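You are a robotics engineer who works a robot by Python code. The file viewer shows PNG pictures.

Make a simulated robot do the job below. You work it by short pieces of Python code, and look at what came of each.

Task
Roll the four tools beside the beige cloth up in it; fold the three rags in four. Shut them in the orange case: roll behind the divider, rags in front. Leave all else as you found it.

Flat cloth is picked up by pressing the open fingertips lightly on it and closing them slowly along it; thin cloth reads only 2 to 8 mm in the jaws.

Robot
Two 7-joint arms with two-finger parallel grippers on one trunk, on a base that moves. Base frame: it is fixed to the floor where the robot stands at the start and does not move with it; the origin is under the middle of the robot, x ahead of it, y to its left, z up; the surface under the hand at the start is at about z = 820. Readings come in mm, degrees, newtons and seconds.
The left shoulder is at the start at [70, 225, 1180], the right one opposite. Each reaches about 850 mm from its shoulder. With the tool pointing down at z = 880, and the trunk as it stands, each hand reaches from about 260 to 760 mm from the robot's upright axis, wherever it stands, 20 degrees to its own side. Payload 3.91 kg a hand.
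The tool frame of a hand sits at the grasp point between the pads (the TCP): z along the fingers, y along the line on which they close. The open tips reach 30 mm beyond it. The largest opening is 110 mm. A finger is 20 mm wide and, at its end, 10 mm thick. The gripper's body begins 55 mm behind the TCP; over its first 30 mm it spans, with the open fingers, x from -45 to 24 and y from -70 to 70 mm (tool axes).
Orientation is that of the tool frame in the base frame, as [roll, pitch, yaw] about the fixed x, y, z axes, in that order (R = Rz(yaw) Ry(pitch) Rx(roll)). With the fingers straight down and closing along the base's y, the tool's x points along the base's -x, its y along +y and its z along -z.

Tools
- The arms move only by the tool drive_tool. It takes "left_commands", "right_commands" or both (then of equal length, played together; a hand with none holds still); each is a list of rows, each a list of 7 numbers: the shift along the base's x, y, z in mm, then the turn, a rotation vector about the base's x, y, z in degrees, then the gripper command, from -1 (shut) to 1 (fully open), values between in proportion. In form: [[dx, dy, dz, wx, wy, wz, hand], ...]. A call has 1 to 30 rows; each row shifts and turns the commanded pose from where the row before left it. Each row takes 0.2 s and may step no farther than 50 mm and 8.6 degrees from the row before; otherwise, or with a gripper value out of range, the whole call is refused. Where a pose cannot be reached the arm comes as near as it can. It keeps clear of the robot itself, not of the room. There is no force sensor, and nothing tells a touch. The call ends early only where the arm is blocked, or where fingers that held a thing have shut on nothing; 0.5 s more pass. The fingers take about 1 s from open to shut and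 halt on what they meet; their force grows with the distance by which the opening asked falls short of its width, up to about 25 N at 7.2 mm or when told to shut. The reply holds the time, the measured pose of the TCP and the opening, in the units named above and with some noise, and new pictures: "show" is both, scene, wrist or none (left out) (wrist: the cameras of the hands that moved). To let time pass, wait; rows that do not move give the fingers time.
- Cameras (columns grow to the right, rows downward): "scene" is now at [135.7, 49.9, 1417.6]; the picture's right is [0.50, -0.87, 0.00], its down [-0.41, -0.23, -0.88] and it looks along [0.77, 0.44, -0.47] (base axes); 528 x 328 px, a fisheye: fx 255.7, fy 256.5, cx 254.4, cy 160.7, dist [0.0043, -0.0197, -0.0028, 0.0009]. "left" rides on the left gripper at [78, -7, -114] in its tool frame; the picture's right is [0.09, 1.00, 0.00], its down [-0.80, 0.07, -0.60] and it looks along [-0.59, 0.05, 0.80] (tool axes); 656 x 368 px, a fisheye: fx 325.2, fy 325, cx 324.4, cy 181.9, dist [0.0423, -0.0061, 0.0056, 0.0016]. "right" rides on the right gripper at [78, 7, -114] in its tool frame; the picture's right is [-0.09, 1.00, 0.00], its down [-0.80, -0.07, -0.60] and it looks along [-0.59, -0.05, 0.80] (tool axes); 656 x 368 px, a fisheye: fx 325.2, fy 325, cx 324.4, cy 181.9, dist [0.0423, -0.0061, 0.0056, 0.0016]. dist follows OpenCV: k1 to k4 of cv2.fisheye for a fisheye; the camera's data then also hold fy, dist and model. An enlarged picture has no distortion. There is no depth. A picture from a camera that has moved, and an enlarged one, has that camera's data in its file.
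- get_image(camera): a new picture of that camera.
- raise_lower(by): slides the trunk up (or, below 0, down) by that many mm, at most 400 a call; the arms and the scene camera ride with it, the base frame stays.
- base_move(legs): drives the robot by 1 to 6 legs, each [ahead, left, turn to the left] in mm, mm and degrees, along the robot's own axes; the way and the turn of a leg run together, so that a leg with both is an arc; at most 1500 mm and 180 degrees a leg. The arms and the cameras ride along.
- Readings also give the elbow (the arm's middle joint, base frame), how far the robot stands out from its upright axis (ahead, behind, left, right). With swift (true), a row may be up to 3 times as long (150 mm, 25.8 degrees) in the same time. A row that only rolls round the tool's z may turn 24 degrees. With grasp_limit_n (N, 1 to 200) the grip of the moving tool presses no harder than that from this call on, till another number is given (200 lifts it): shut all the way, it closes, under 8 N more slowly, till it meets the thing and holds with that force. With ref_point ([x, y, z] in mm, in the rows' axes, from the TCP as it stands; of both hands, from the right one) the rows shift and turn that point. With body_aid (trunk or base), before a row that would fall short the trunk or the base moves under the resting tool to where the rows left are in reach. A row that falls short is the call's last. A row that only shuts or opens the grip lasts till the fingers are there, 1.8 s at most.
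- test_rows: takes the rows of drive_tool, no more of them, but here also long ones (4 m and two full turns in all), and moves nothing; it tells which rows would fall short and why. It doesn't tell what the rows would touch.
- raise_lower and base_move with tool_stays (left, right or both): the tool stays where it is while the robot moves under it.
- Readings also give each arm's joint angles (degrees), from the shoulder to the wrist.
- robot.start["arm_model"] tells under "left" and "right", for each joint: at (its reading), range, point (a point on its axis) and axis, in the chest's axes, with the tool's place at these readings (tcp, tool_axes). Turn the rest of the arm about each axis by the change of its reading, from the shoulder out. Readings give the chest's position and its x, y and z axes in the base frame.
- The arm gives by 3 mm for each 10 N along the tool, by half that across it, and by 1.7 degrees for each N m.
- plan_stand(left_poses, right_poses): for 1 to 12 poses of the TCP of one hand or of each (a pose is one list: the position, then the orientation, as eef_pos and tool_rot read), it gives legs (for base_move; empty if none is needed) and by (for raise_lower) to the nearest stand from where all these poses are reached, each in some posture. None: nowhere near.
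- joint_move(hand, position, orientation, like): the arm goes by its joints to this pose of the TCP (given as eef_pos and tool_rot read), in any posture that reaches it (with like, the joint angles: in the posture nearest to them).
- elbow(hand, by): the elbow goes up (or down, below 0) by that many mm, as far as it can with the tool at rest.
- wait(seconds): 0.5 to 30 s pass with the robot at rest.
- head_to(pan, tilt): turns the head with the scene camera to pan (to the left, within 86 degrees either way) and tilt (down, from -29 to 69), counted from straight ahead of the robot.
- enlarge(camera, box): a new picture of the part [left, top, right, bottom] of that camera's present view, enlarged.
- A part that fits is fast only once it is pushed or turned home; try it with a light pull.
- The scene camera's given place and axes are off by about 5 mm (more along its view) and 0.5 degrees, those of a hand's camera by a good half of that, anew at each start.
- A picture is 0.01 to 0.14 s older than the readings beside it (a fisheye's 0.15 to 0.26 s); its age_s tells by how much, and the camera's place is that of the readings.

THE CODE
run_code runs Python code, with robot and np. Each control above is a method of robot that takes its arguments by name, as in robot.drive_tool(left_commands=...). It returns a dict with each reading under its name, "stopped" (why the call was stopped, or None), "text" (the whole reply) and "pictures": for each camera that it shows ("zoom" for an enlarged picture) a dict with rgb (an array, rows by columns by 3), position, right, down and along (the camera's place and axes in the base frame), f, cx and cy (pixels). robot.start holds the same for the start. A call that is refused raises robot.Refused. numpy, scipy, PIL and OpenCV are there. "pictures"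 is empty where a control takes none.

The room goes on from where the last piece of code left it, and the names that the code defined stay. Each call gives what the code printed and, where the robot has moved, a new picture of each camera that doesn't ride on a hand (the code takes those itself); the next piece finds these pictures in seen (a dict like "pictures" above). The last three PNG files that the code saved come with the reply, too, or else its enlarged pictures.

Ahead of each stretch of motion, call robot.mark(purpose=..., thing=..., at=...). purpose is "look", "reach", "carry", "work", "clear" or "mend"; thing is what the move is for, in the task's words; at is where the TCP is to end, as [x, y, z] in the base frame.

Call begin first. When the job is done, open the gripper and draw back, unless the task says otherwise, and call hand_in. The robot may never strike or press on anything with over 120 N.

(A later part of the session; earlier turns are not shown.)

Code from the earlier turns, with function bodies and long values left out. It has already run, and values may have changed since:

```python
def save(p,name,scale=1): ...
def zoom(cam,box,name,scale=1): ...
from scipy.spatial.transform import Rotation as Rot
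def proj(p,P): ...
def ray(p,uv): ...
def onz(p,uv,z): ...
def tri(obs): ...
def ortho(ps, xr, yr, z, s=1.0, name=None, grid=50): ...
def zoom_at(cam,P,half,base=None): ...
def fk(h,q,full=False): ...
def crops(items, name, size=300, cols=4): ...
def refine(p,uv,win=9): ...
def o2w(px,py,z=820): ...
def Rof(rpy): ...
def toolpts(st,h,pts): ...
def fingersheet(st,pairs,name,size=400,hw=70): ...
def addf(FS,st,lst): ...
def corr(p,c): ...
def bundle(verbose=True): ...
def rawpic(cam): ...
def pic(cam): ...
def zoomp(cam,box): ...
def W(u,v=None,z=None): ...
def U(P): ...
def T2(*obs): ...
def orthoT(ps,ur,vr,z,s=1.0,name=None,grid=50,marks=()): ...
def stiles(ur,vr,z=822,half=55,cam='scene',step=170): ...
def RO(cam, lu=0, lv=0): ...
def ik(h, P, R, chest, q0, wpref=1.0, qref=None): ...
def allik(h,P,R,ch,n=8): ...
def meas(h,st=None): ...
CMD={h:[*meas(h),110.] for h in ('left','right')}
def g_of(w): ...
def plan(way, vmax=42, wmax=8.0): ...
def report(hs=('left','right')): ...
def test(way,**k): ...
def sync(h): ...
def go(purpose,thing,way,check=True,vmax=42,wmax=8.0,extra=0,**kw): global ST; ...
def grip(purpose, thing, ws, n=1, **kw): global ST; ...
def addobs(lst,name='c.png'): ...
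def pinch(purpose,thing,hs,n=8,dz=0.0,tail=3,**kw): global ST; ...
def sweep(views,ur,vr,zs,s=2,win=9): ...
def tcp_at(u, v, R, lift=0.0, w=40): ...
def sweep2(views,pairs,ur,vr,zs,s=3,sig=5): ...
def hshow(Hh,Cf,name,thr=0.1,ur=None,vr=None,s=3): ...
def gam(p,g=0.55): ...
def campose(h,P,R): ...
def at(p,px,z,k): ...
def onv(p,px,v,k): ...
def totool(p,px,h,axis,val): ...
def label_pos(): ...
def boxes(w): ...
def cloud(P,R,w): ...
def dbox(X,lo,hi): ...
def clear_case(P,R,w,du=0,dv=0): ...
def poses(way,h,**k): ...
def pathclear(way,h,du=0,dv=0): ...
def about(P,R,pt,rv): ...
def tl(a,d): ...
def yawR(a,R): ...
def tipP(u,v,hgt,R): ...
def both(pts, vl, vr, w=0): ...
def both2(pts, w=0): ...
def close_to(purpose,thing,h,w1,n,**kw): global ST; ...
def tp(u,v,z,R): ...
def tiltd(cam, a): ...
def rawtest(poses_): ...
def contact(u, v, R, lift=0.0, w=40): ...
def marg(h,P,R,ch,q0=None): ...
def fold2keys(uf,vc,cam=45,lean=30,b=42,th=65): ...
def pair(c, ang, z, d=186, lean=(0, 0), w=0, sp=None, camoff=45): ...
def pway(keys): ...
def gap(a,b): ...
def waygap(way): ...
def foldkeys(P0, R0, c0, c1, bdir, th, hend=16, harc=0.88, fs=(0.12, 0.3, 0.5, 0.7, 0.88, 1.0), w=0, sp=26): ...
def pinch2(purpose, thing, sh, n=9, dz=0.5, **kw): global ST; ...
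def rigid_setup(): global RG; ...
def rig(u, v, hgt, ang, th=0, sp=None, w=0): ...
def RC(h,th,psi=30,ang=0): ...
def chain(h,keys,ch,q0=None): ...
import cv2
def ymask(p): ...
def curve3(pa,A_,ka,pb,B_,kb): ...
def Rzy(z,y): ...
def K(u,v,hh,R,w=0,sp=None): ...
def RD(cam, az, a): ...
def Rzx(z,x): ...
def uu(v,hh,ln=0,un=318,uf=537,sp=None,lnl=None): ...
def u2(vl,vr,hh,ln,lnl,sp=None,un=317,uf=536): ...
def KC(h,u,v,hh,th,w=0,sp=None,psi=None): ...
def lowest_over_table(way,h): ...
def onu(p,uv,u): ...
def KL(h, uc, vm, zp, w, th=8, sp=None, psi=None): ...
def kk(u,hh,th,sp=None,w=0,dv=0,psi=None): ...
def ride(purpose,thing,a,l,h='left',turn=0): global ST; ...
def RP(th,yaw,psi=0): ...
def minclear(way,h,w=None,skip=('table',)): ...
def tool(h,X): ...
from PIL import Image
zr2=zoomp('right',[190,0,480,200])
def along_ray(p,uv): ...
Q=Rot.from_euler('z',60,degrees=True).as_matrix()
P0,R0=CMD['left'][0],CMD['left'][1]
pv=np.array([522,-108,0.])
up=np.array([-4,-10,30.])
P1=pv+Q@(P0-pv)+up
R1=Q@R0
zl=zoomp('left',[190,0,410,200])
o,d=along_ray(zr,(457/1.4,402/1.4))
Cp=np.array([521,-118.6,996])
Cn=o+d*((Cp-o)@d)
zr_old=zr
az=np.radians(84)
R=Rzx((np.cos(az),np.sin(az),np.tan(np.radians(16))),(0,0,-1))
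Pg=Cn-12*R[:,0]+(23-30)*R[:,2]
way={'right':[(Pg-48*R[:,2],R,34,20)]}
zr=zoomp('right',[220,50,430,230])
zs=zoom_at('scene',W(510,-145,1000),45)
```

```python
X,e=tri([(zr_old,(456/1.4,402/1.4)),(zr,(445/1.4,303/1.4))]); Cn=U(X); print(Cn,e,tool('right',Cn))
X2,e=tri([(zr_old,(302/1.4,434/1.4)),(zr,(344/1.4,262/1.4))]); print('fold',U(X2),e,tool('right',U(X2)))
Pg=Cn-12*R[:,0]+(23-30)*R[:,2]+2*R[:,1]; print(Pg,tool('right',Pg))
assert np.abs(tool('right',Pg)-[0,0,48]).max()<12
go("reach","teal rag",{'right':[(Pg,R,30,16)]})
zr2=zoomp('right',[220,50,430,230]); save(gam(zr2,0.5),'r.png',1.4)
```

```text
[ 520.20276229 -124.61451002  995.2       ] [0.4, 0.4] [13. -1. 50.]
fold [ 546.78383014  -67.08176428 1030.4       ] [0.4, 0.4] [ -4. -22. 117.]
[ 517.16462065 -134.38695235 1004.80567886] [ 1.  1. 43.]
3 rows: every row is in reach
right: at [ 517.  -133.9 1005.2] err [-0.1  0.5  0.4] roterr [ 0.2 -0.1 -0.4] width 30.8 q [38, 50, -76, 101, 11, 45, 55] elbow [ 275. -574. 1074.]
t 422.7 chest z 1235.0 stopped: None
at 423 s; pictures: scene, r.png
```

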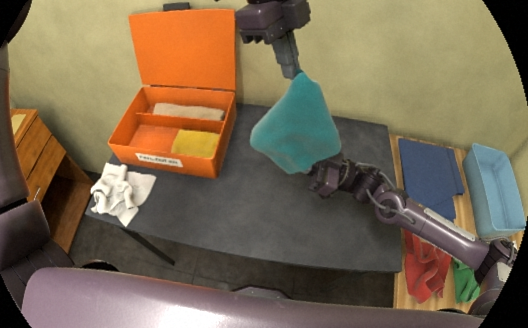

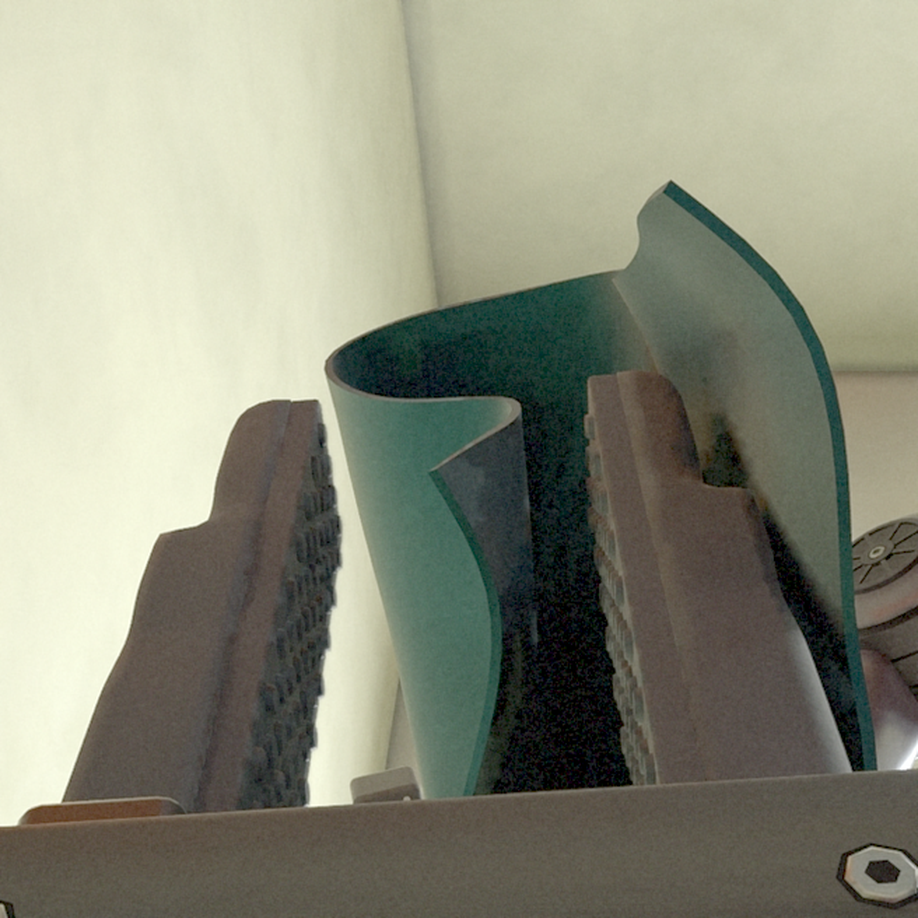

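```python
def ontool(h,p,uv,x):
    o,d=along_ray(p,uv); P,R=meas(h); o=R.T@(o-P); d=R.T@d; return (o+d*(x-o[0])/d[0]).round(1)
print(ontool('right',zr2,(432/1.4,473/1.4),12),ontool('right',zr2,(520/1.4,405/1.4),10))
grip("reach","teal rag",{'right':0},n=1)
zr2=zoomp('right',[220,50,430,230]); save(gam(zr2,0.5),'r.png',1.4)
```

```text
[12.  -1.9  6.9] [10.   7.9 25.4]
right: at [ 516.9 -134.1 1005.5] err [-0.3  0.3  0.7] roterr [ 0.2 -0.  -0.3] width 1.9 q [38, 50, -76, 102, 11, 45, 55] elbow [ 275. -574. 1074.]
t 423.8 chest z 1234.9 stopped: None
at 424 s; pictures: scene, r.png
```

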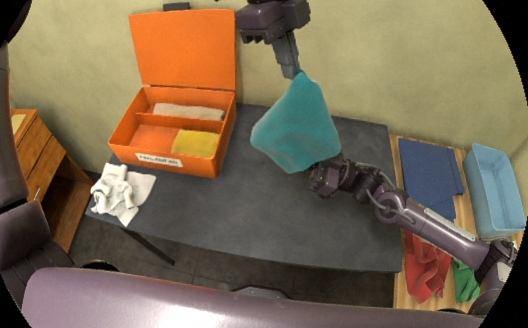

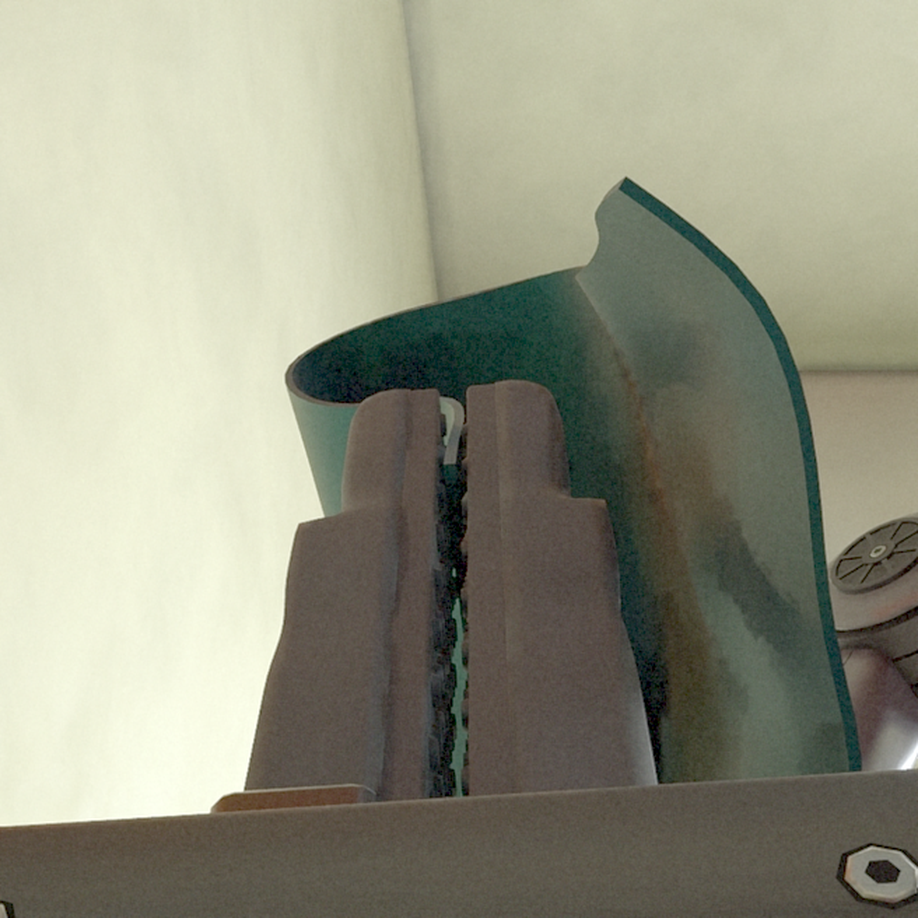

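```python
ride("work","teal rag",-109,-6,'right')
print(CMD['right'][0]+30*CMD['right'][1][:,2],CMD['left'][0]+30*CMD['left'][1][:,2])
way={'right':[K(445,-190,205,RD(-80,100,68),0,30),K(498,-212,255,RD(-35,125,28),0,30),K(520,-190,300,RO(20),0,26)],
     'left':[K(405,-65,330,RD(45,-95,26)),K(392,-52,268,RD(15,-80,34)),K(412,-68,208,RD(-15,-70,44))]}
waygap(way); ok=test(way)
for a,b in zip(poses(way,'left'),poses(way,'right')): print(round(np.linalg.norm(a[0]+30*a[1][:,2]-b[0]-30*b[1][:,2])),end=' ')
```

```text
None chest [ -33.8 -139.3 1235. ] moved [-110.4   -6.9    0. ]
[ 409.79145242 -112.59247569 1013.07486031] [ 427.91247853 -122.37859797 1179.5       ]
hand gap 130.5
20 rows: every row is in reach
163 161 166 175 181 180 179 179 181 184 188 191 193 192 189 187 185 185 186 187
at 426 s; pictures: scene
```

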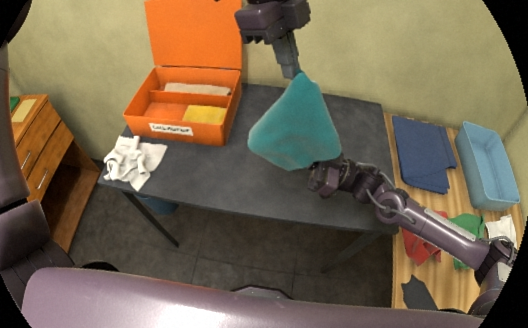

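```python
go("work","teal rag",way)
save(gam(zoom_at('scene',W(470,-140,980),70),0.8),'a.png',1.5)
grip("clear","teal rag",{'left':22},n=1)
RPRE=Rzx((0.25,-0.7,-0.67),(0.59,-0.44,0.68))
way={'left':[K(408,-50,215,RD(-35,-70,46),34,22),K(445,-62,190,RPRE,40,26)]}
assert minclear(way,'left',skip=())>8; waygap({**way,'right':[(None,),(None,)]})
go("reach","teal rag",way)
ST=robot.wait(seconds=2)
zs=zoom_at('scene',W(495,-165,960),55); save(gam(zs,0.8),'z.png',1.7)
zr=zoomp('right',[230,0,410,150]); save(gam(zr,0.5),'r.png',1.4)
```

```text
20 rows: every row is in reach
right: at [ 520.3 -187.7 1152.1] err [0.3 2.3 0.7] roterr [ 0.3  0.3 -0. ] width 1.9 q [137, 1, -135, 74, -62, 56, -42] elbow [ 250. -354. 1444.]
left: at [ 406.3  -45.6 1052.4] err [1.4 2.8 1.4] roterr [-0.3  0.3 -0. ] width 2.3 q [120, 64, -123, 127, -34, 12, -37] elbow [ 164.  349. 1300.]
t 433.4 chest z 1234.9 stopped: None
left: at [ 405.5  -47.2 1052.6] err [0.6 1.3 1.6] roterr [-0.2  0.  -0.5] width 22.4 q [120, 64, -123, 127, -33, 12, -37] elbow [ 164.  349. 1300.]
t 435.1 chest z 1234.9 stopped: None
{'front': 130.2, 'rear': 324.1, 'right': 130.2, 'left': 337.4, 'div': 263.8, 'floor': 202.6, 'lid': 315.0, 'wall': 339.8, 'table': 176.1}
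hand gap 121.0
5 rows: every row is in reach
left: at [ 438.1  -39.7 1033. ] err [0.6 1.4 1.5] roterr [-0.1 -0.  -0.7] width 40.3 q [116, 62, -125, 120, -26, 14, -74] elbow [ 174.  346. 1292.]
t 436.8 chest z 1234.9 stopped: None
at 440 s; pictures: scene, a.png, z.png, r.png
```

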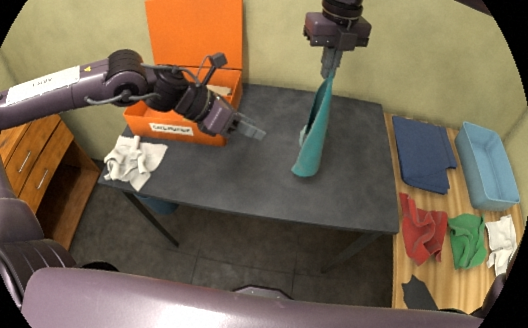

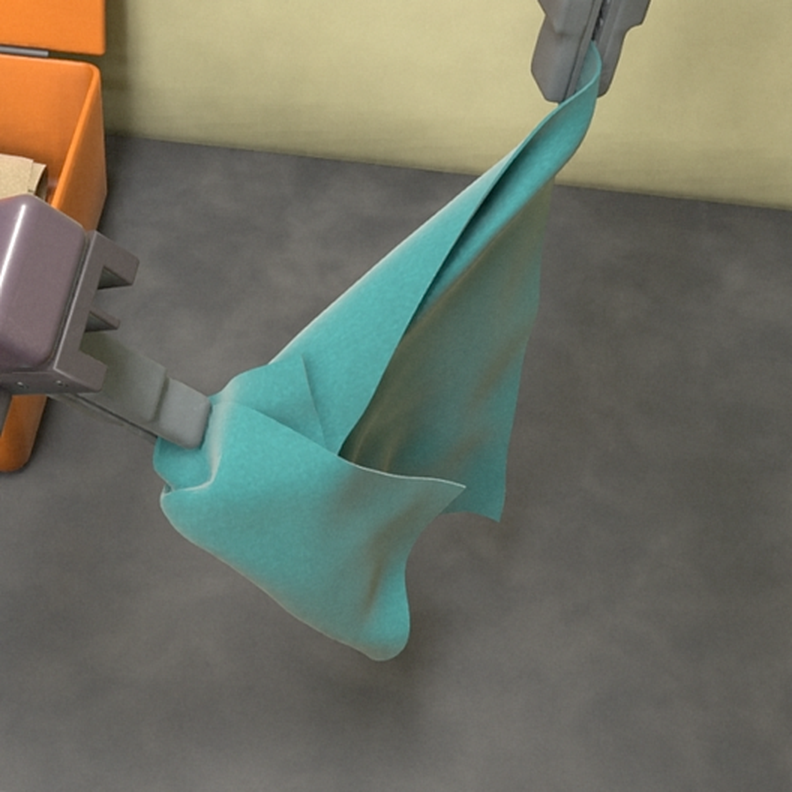

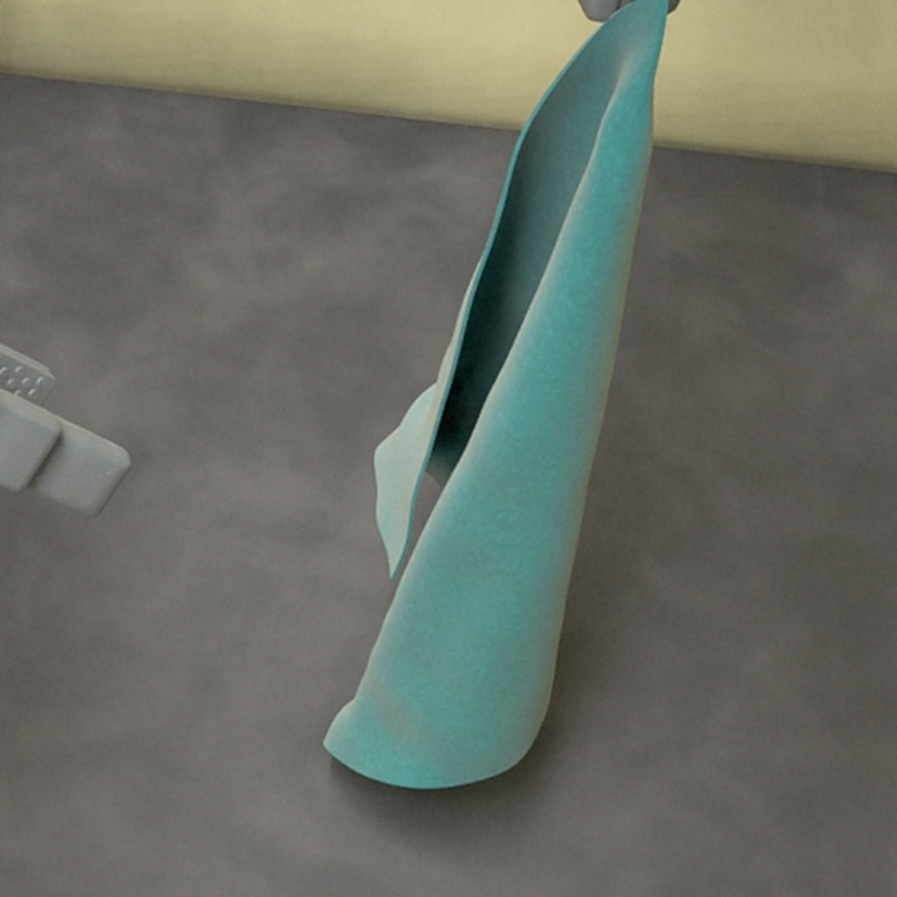

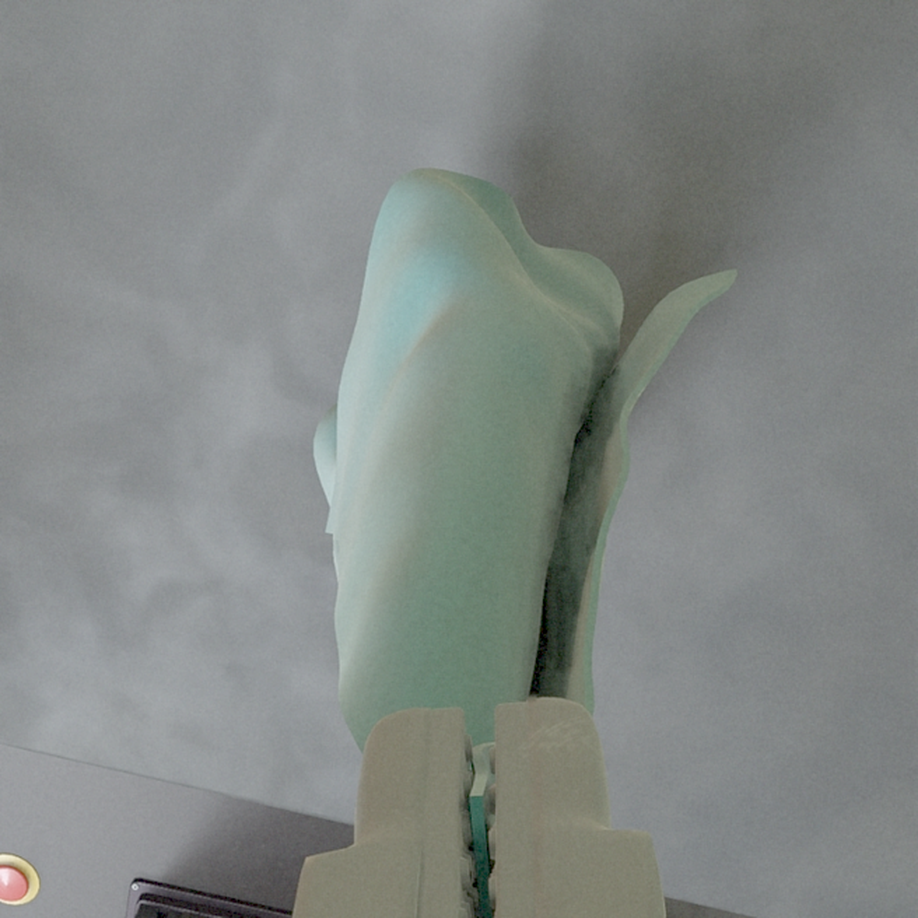

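```python
zs=zoom_at('scene',W(495,-160,930),28); save(gam(zs,0.8),'z.png',1.7)
zl=zoomp('left',[230,0,430,130]); save(gam(zl,0.7),'l.png',1.4)
zr=zoomp('right',[260,20,370,130]); save(gam(zr,0.5),'r.png',1.4)
```

```text
at 441 s; pictures: z.png, l.png, r.png
```

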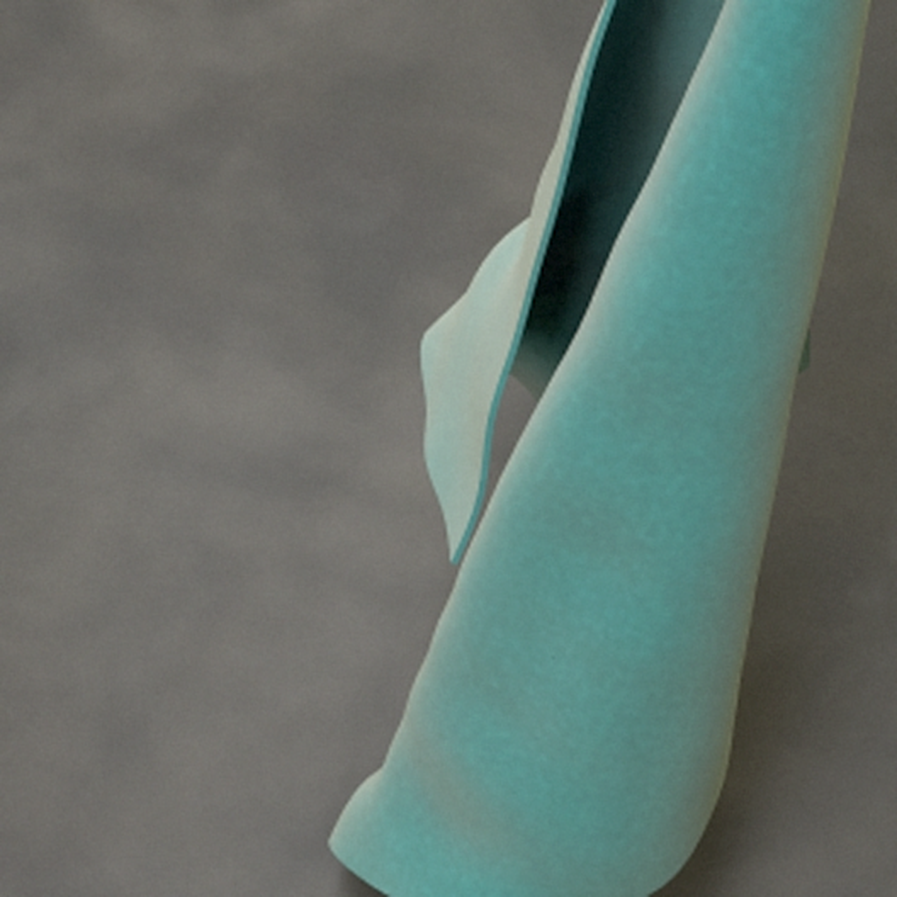

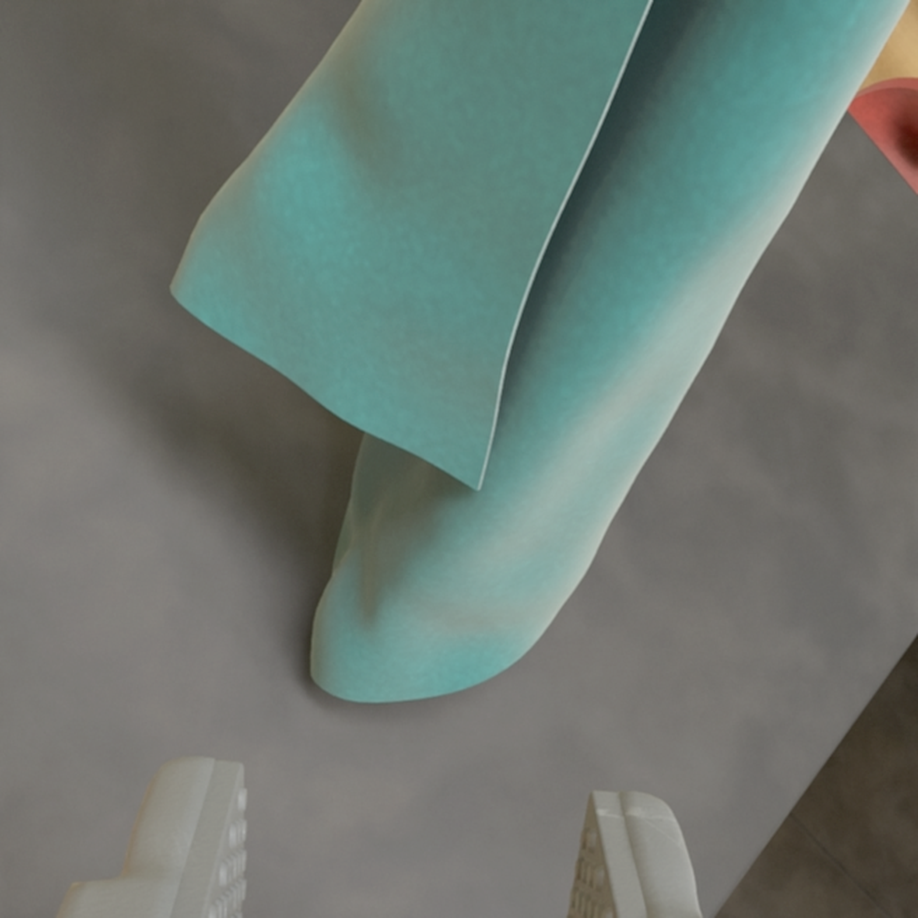

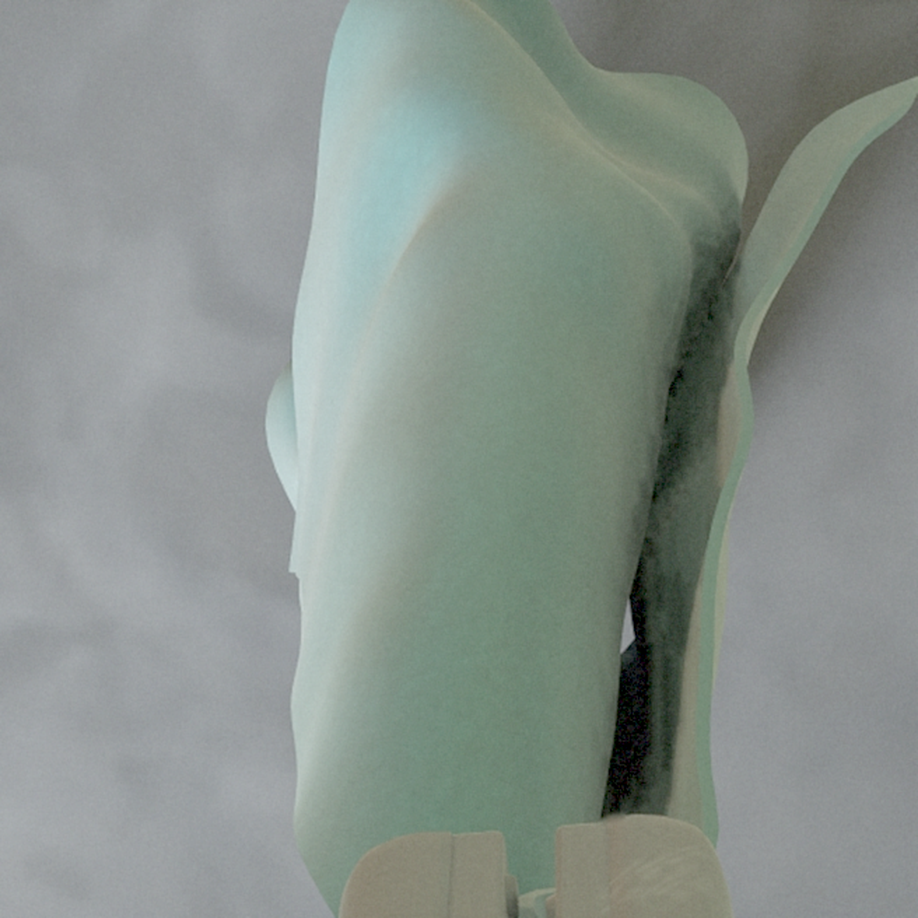

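```python
X,e=tri([(zs,(453/1.7,562/1.7)),(zl,(479/1.4,489/1.4)),(zr,(290/1.4,571/1.4))]); Cn=U(X); print(Cn,e)
print('side'); curve3(zl,[(430,458),(370,432),(330,408),(270,365),(172,292)],1.4,zs,[(453,562),(443,515),(426,460),(426,400),(421,345),(465,295),(500,240)],1.7)
print('held'); curve3(zl,[(492,440),(503,380),(530,285),(590,150)],1.4,zs,[(455,562),(482,495),(490,425),(520,330),(560,180),(612,0)],1.7)
print('tube bottom'); curve3(zl,[(312,670),(370,702),(500,670),(585,572)],1.4,zs,[(329,842),(390,896),(520,930),(650,896),(720,800),(735,700)],1.7)
X,e=tri([(zs,(806/1.7,370/1.7)),(zr,(925/1.4,76/1.4))]); print('other corner',U(X),e)
```

```text
[ 472.77862819 -163.85035467  931.4       ] [0.7, 0.7, 0.4]
side
(430, 458) [438. 499.] [ 484. -159.  935.] 0.0
(370, 432) [427. 462.] [ 496. -157.  930.] 0.0
(330, 408) [426. 435.] [ 505. -156.  926.] 0.0
(270, 365) [425. 386.] [ 520. -155.  923.] 0.0
(172, 292) [441. 322.] [ 545. -158.  913.] 0.1
held
(492, 440) [479. 503.] [ 477. -166.  944.] 0.1
(503, 380) [490. 428.] [ 482. -165.  959.] 0.0
(530, 285) [519. 334.] [ 488. -167.  978.] 0.0
(590, 150) [552. 211.] [ 492. -167. 1005.] 0.0
tube bottom
(312, 670) [406. 900.] [ 477. -172.  804.] 0.1
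(370, 702) [352. 862.] [ 459. -157.  845.] 0.0
(500, 670) [482. 920.] [ 440. -182.  862.] 0.1
(585, 572) [650. 896.] [ 441. -211.  877.] 0.2
other corner [ 552.49410895 -232.33817934  905.        ] [0.7, 0.7]
at 441 s; pictures: none, as the robot has not moved
```

```python
Q=Rot.from_euler('z',-30,degrees=True).as_matrix(); pv=np.array([520.,-188,0]); C2=pv+Q@(Cn-pv)
az=np.radians(-28); R=Rzx((np.cos(az),np.sin(az),-np.tan(np.radians(15))),(0,0,1))
Pg=C2+11*R[:,0]+(24-30)*R[:,2]-4*R[:,1]; print(C2,R.round(2))
way={'right':[K(520,-190,300,RO(5)),K(520,-190,300,RO(-10))],'left':[K(438,-85,150,Rzx((0.6,-0.66,-0.45),(0,0,1)),36),(Pg-58*R[:,2],R,32,22)]}
waygap(way); assert minclear(way,'left',skip=())>8
go("reach","teal rag",way,wmax=6)
ST=robot.wait(seconds=2)
zs=zoom_at('scene',W(*C2),32); save(gam(zs,0.8),'z.png',1.7)
zl=zoomp('left',[220,0,430,190]); save(gam(zl,0.7),'l.png',1.4)
```

```text
[ 491.17991508 -143.47510775  931.4       ] [[ 0.23 -0.47  0.85]
 [-0.12 -0.88 -0.45]
 [ 0.97 -0.   -0.26]]
hand gap 127.7
{'front': 126.8, 'rear': 325.7, 'right': 126.8, 'left': 339.6, 'div': 262.1, 'floor': 184.4, 'lid': 325.3, 'wall': 349.9, 'table': 113.3}
9 rows: every row is in reach
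right: at [ 519.1 -189.5 1152.2] err [-0.9  0.5  0.8] roterr [0.1 0.1 0.4] width 1.9 q [133, 3, -128, 71, -73, 51, -19] elbow [ 262. -364. 1429.]
left: at [ 441.5 -111.1  960.5] err [0.5 1.2 1.9] roterr [-0.   0.2 -0.3] width 31.5 q [69, 45, -122, 122, 49, -42, -126] elbow [ 237.  286. 1144.]
t 443.8 chest z 1234.7 stopped: None
at 446 s; pictures: scene, z.png, l.png
```

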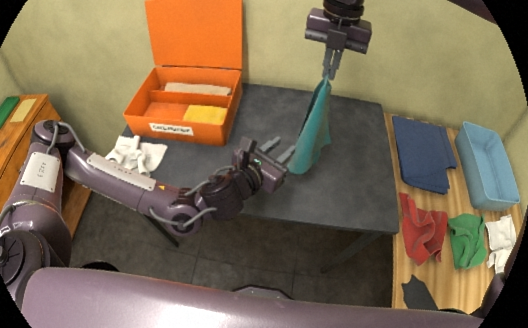

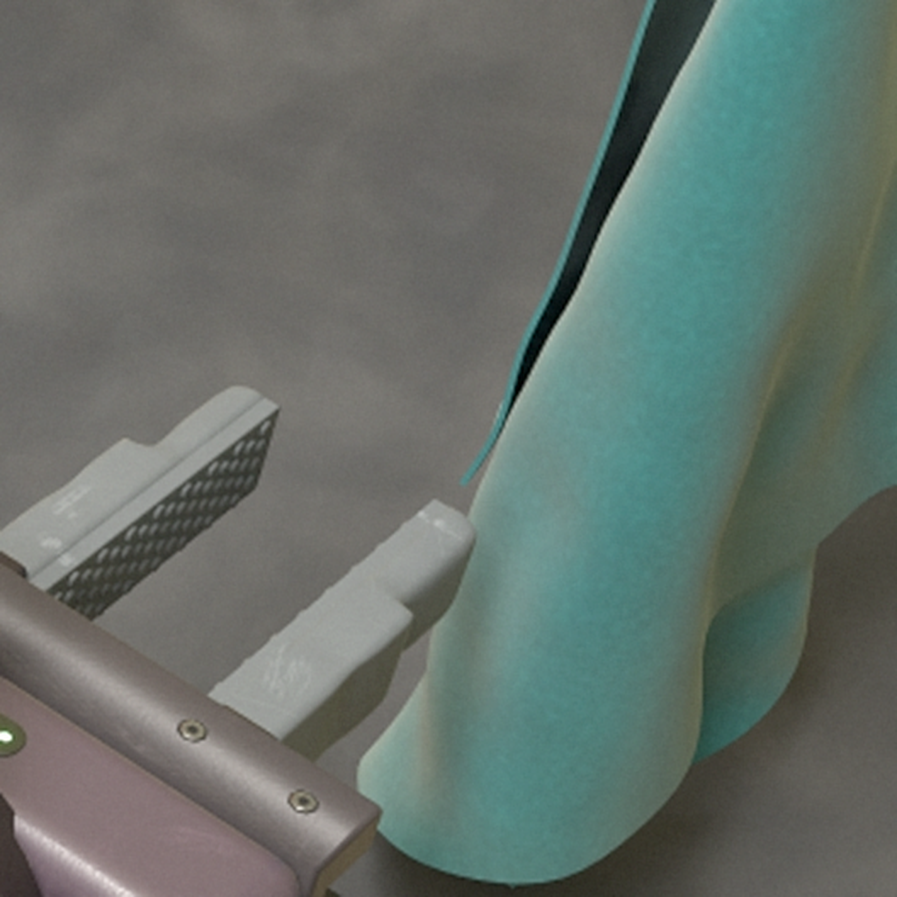

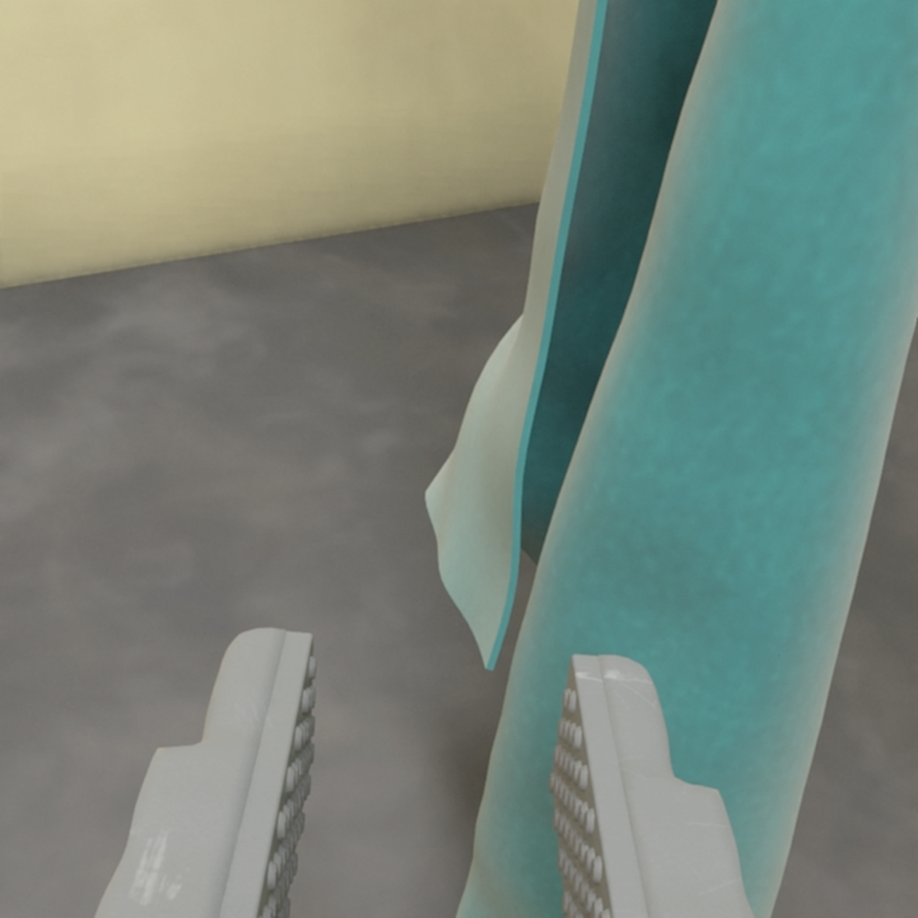

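```python
X,e=tri([(zs,(463/1.7,485/1.7)),(zl,(491/1.4,668/1.4))]); Cn=U(X); 
def toolm(h,X): P,R=meas(h); return (R.T@(np.array(X,float)-P)).round(1)
print(Cn,e,toolm('left',Cn))
for q in ((515,560),(521,470),(545,340)):
    print('flap',[ontool('left',zl,np.array(q)/1.4,x).tolist() for x in (0,10,20,30)])
def onzt(h,p,uv,z):
    o,d=along_ray(p,uv); P,R=meas(h); o=R.T@(o-P); d=R.T@d; return (o+d*(z-o[2])/d[2]).round(1)
for q in ((480,820),(510,670),(540,565),(590,410)):
    print('tube',[onzt('left',zl,np.array(q)/1.4,z).tolist() for z in (55,70,85)])
zr=zoomp('right',[230,0,410,150]); save(gam(zr,0.5),'r.png',1.2)
```

```text
[ 489.00490508 -147.28660091  931.2       ] [1.3, 1.3] [-12.8   9.3  64.6]
flap [[0.0, 11.9, 80.9], [10.0, 9.7, 57.6], [20.0, 7.5, 34.3], [30.0, 5.3, 11.0]]
flap [[0.0, 14.9, 124.0], [10.0, 12.4, 95.5], [20.0, 9.8, 67.0], [30.0, 7.2, 38.5]]
flap [[0.0, 25.9, 221.7], [10.0, 22.0, 181.4], [20.0, 18.1, 141.1], [30.0, 14.2, 100.8]]
tube [[-34.6, 8.9, 55.0], [-45.1, 10.3, 70.0], [-55.6, 11.7, 85.0]]
tube [[-6.5, 10.7, 55.0], [-14.5, 12.2, 70.0], [-22.6, 13.8, 85.0]]
tube [[10.7, 13.1, 55.0], [4.2, 14.8, 70.0], [-2.3, 16.6, 85.0]]
tube [[33.1, 16.9, 55.0], [28.6, 19.0, 70.0], [24.1, 21.1, 85.0]]
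at 446 s; pictures: r.png
```

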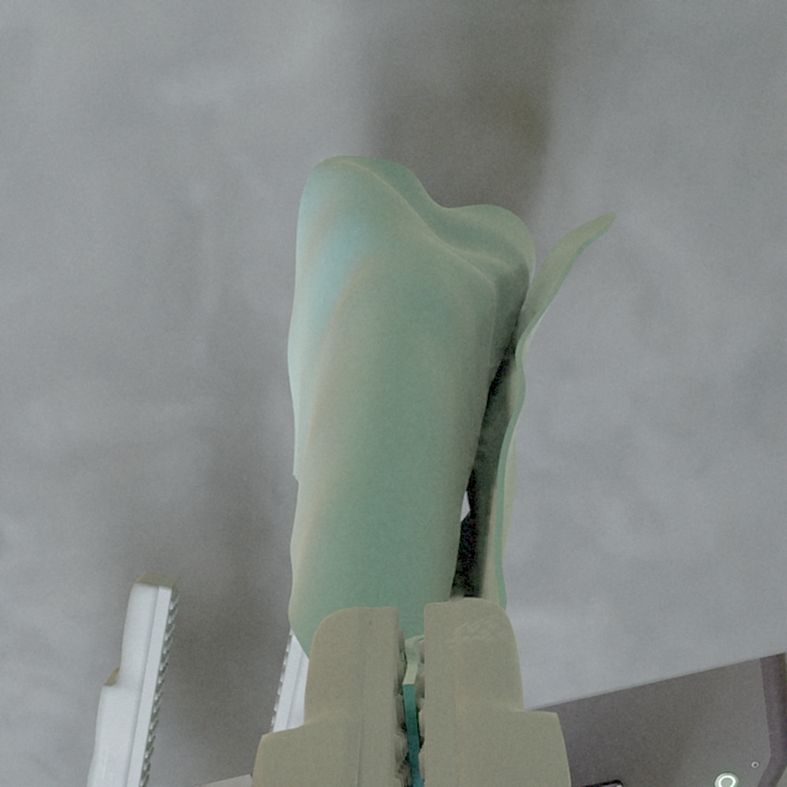

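```python
R=CMD['left'][1]; sd=-R[:,1]; 
Pr=CMD['right'][0].copy(); Pl=CMD['left'][0].copy()
way={'right':[(Pr+[0,0,-28]+4*sd,None,0,14),(Pr+[0,0,-38]+40*sd,None,0,14)],'left':[(Pl+[0,0,-28]+6*sd,None,32),(Pl+[0,0,-38]+30*sd,None,32)]}
assert minclear(way,'left',skip=())>8
go("reach","teal rag",way)
ST=robot.wait(seconds=1)
zs=zoom_at('scene',W(505,-118,895),32); save(gam(zs,0.8),'z.png',1.7)
zl=zoomp('left',[220,0,430,190]); save(gam(zl,0.7),'l.png',1.4)
```

```text
{'front': 106.8, 'rear': 301.7, 'right': 106.8, 'left': 385.5, 'div': 229.3, 'floor': 139.5, 'lid': 308.1, 'wall': 335.9, 'table': 75.3}
5 rows: every row is in reach
right: at [ 538.7 -154.  1114.7] err [-0.1  0.7  1.3] roterr [0.  0.1 0.4] width 1.9 q [126, -4, -129, 63, -70, 50, -18] elbow [ 282. -328. 1401.]
left: at [455.7 -84.4 922.6] err [0.6 1.4 2. ] roterr [-0.   0.2 -0.4] width 31.5 q [68, 46, -125, 116, 49, -35, -122] elbow [ 230.  292. 1141.]
t 447.4 chest z 1235.2 stopped: None
at 449 s; pictures: scene, z.png, l.png
```

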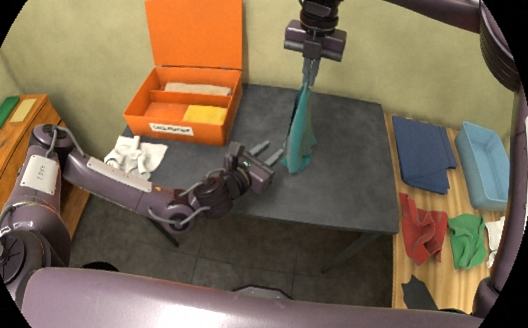

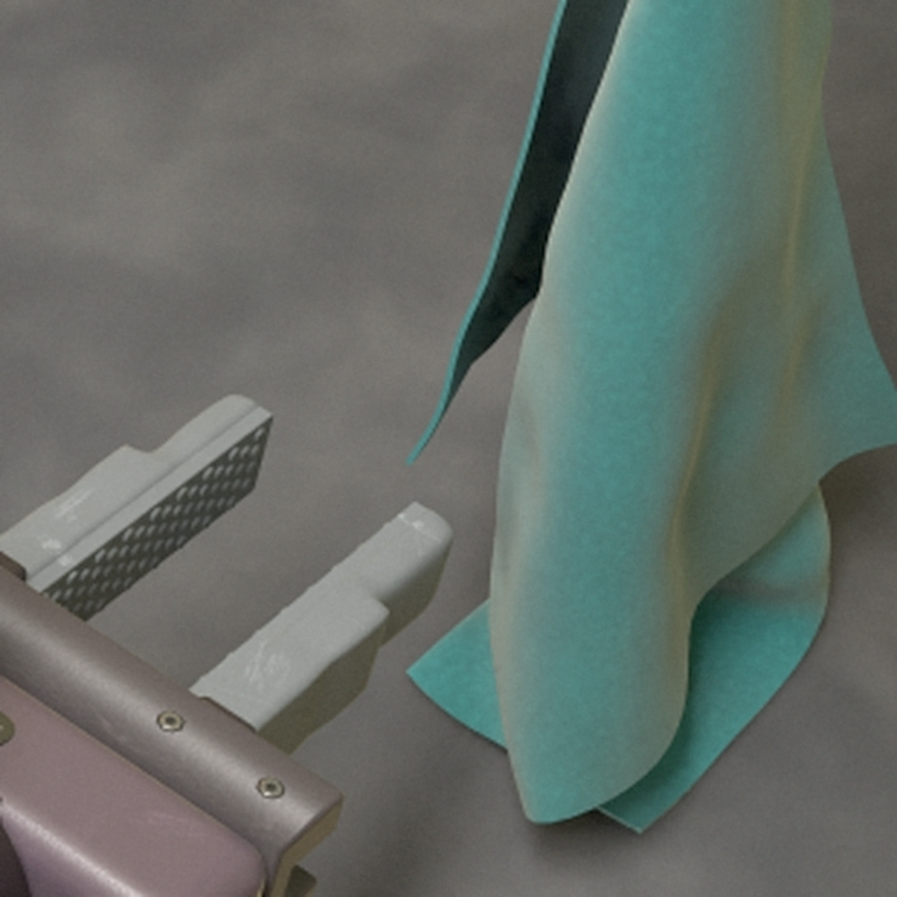

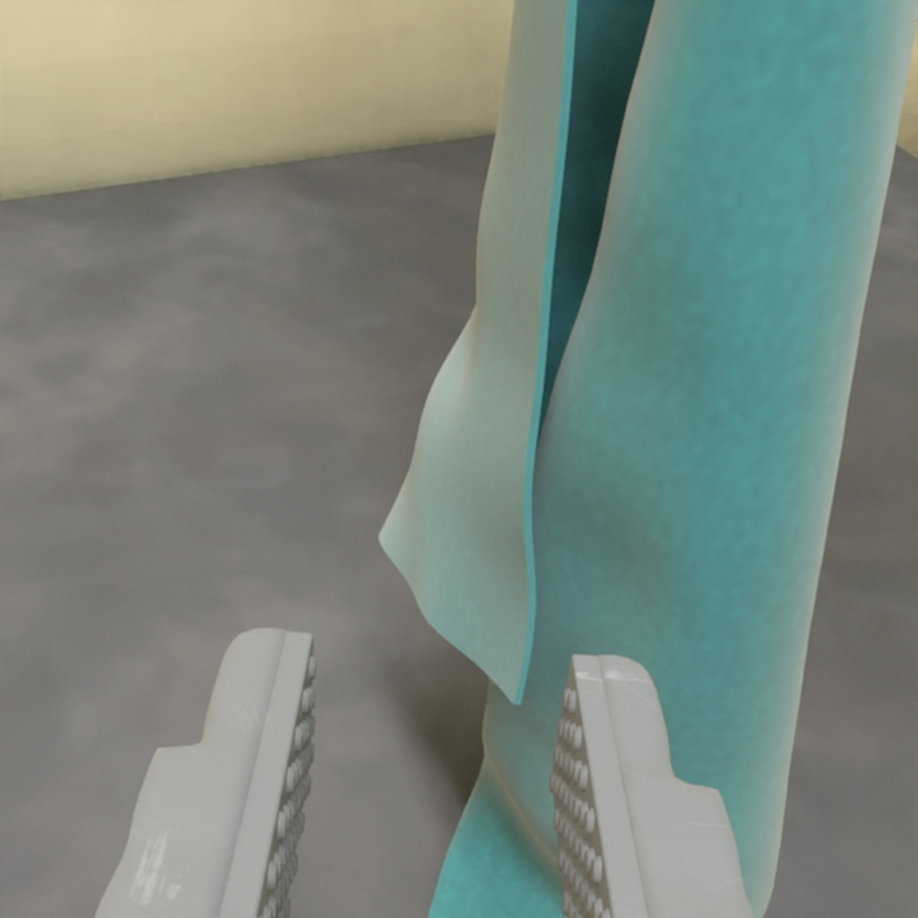

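```python
X,e=tri([(zs,(410/1.7,463/1.7)),(zl,(518/1.4,703/1.4))]); Cn=U(X); print(Cn,e,toolm('left',Cn))
for q in ((490,600),(497,500),(510,410),(525,340),(540,290)):
    print('tube sil',[ontool('left',zs,np.array(q)/1.7,x).tolist() for x in (10,0,-10)])
print('side'); 
for a in ((470,660),(425,618),(380,540)):
    best=min((tri([(zl,np.array(a)/1.4),(zs,d/1.7)]) for d in np.vstack([np.linspace((410,463),(470,365),30),np.linspace((470,365),(540,295),30)])),key=lambda r:r[1][0]); print(toolm('left',U(best[0])),best[1])
for a in ((532,600),(528,470)):
    best=min((tri([(zl,np.array(a)/1.4),(zs,d/1.7)]) for d in np.vstack([np.linspace((410,463),(440,410),30),np.linspace((440,410),(465,335),30),np.linspace((465,335),(500,245),30)])),key=lambda r:r[1][0]); print('held',toolm('left',U(best[0])),best[1])
```

```text
[ 488.21286248 -112.67355903  909.5       ] [4.0, 4.0] [-1.7  9.3 44.1]
tube sil [[10.0, 43.3, 15.3], [0.0, 39.3, 26.3], [-10.0, 35.2, 37.3]]
tube sil [[10.0, 29.2, 40.0], [0.0, 24.8, 51.6], [-10.0, 20.4, 63.2]]
tube sil [[10.0, 16.6, 64.7], [0.0, 11.9, 76.9], [-10.0, 7.2, 89.1]]
tube sil [[10.0, 6.9, 85.8], [0.0, 2.0, 98.6], [-10.0, -3.0, 111.3]]
tube sil [[10.0, 0.3, 102.3], [0.0, -4.8, 115.5], [-10.0, -9.9, 128.6]]
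side
[-4.8  4.3 54.3] [0.1, 0.1]
[-10.   -2.3  77.5] [0.0, 0.0]
[-16.9 -11.6 124.7] [0.0, 0.0]
held [11.9 10.9 40.6] [0.0, 0.0]
held [26.3  9.1 49.5] [0.1, 0.1]
at 449 s; pictures: none, as the robot has not moved
```

```python
ST=robot.wait(seconds=2)
zs=zoom_at('scene',W(495,-115,905),20); save(gam(zs,0.8),'z.png',1.5)
zl=zoomp('left',[260,70,390,180]); save(gam(zl,0.7),'l.png',1.2)
```

```text
at 453 s; pictures: scene, z.png, l.png
```

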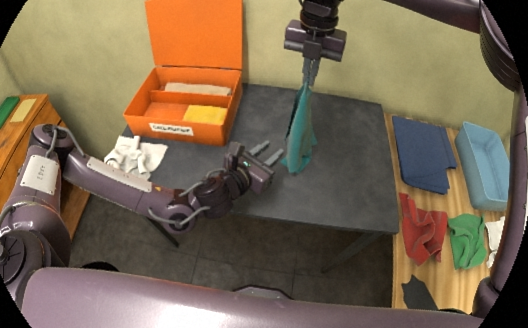

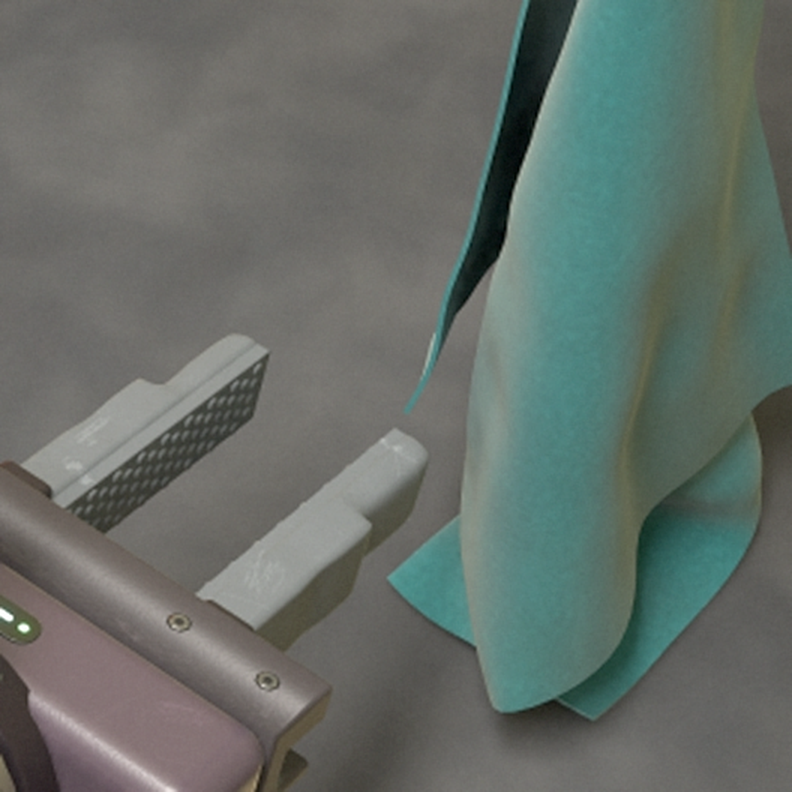

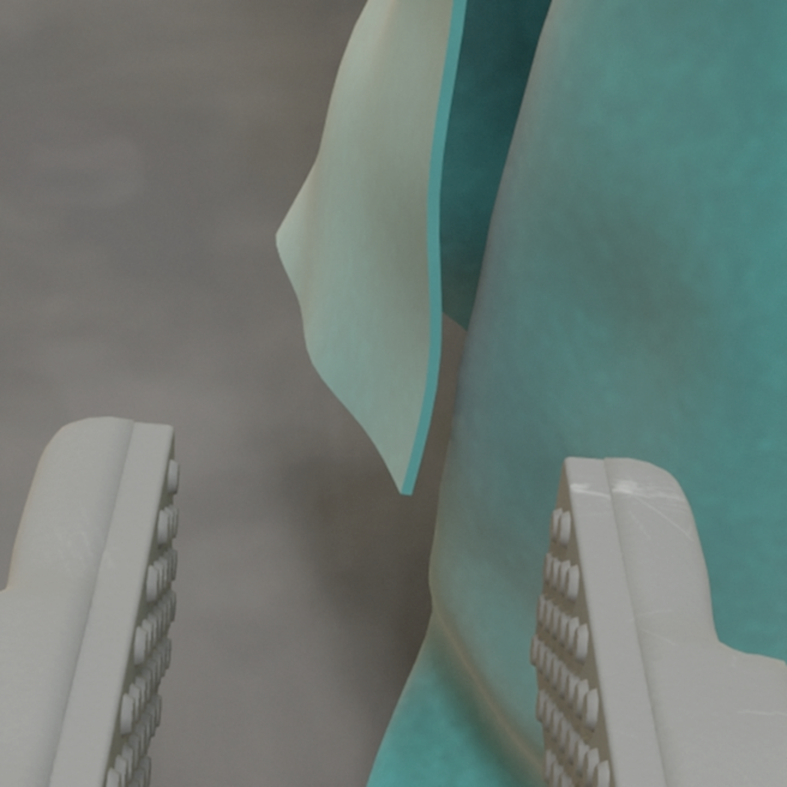

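```python
X,e=tri([(zs,(408/1.5,412/1.5)),(zl,(406/1.2,494/1.2))]); print(U(X),e,toolm('left',U(X)))
ST=robot.wait(seconds=6)
ims=[]
for i in range(4):
    ST=robot.wait(seconds=0.55); z=zoomp('left',[260,70,390,180]); ims.append(cv2.resize(gam(z,0.7)['rgb'],(328,328)))
Image.fromarray(np.hstack(ims).astype('u1')).save('m.png')
zs=zoom_at('scene',W(495,-115,905),20); save(gam(zs,0.8),'z.png',1.5)
zl=zoomp('left',[260,70,390,180]); save(gam(zl,0.7),'l.png',1.2)
```

```text
[ 503.45847094 -116.50780247  892.4       ] [1.1, 1.1] [-14.2   5.4  63.3]
at 461 s; pictures: scene, m.png, z.png, l.png
```

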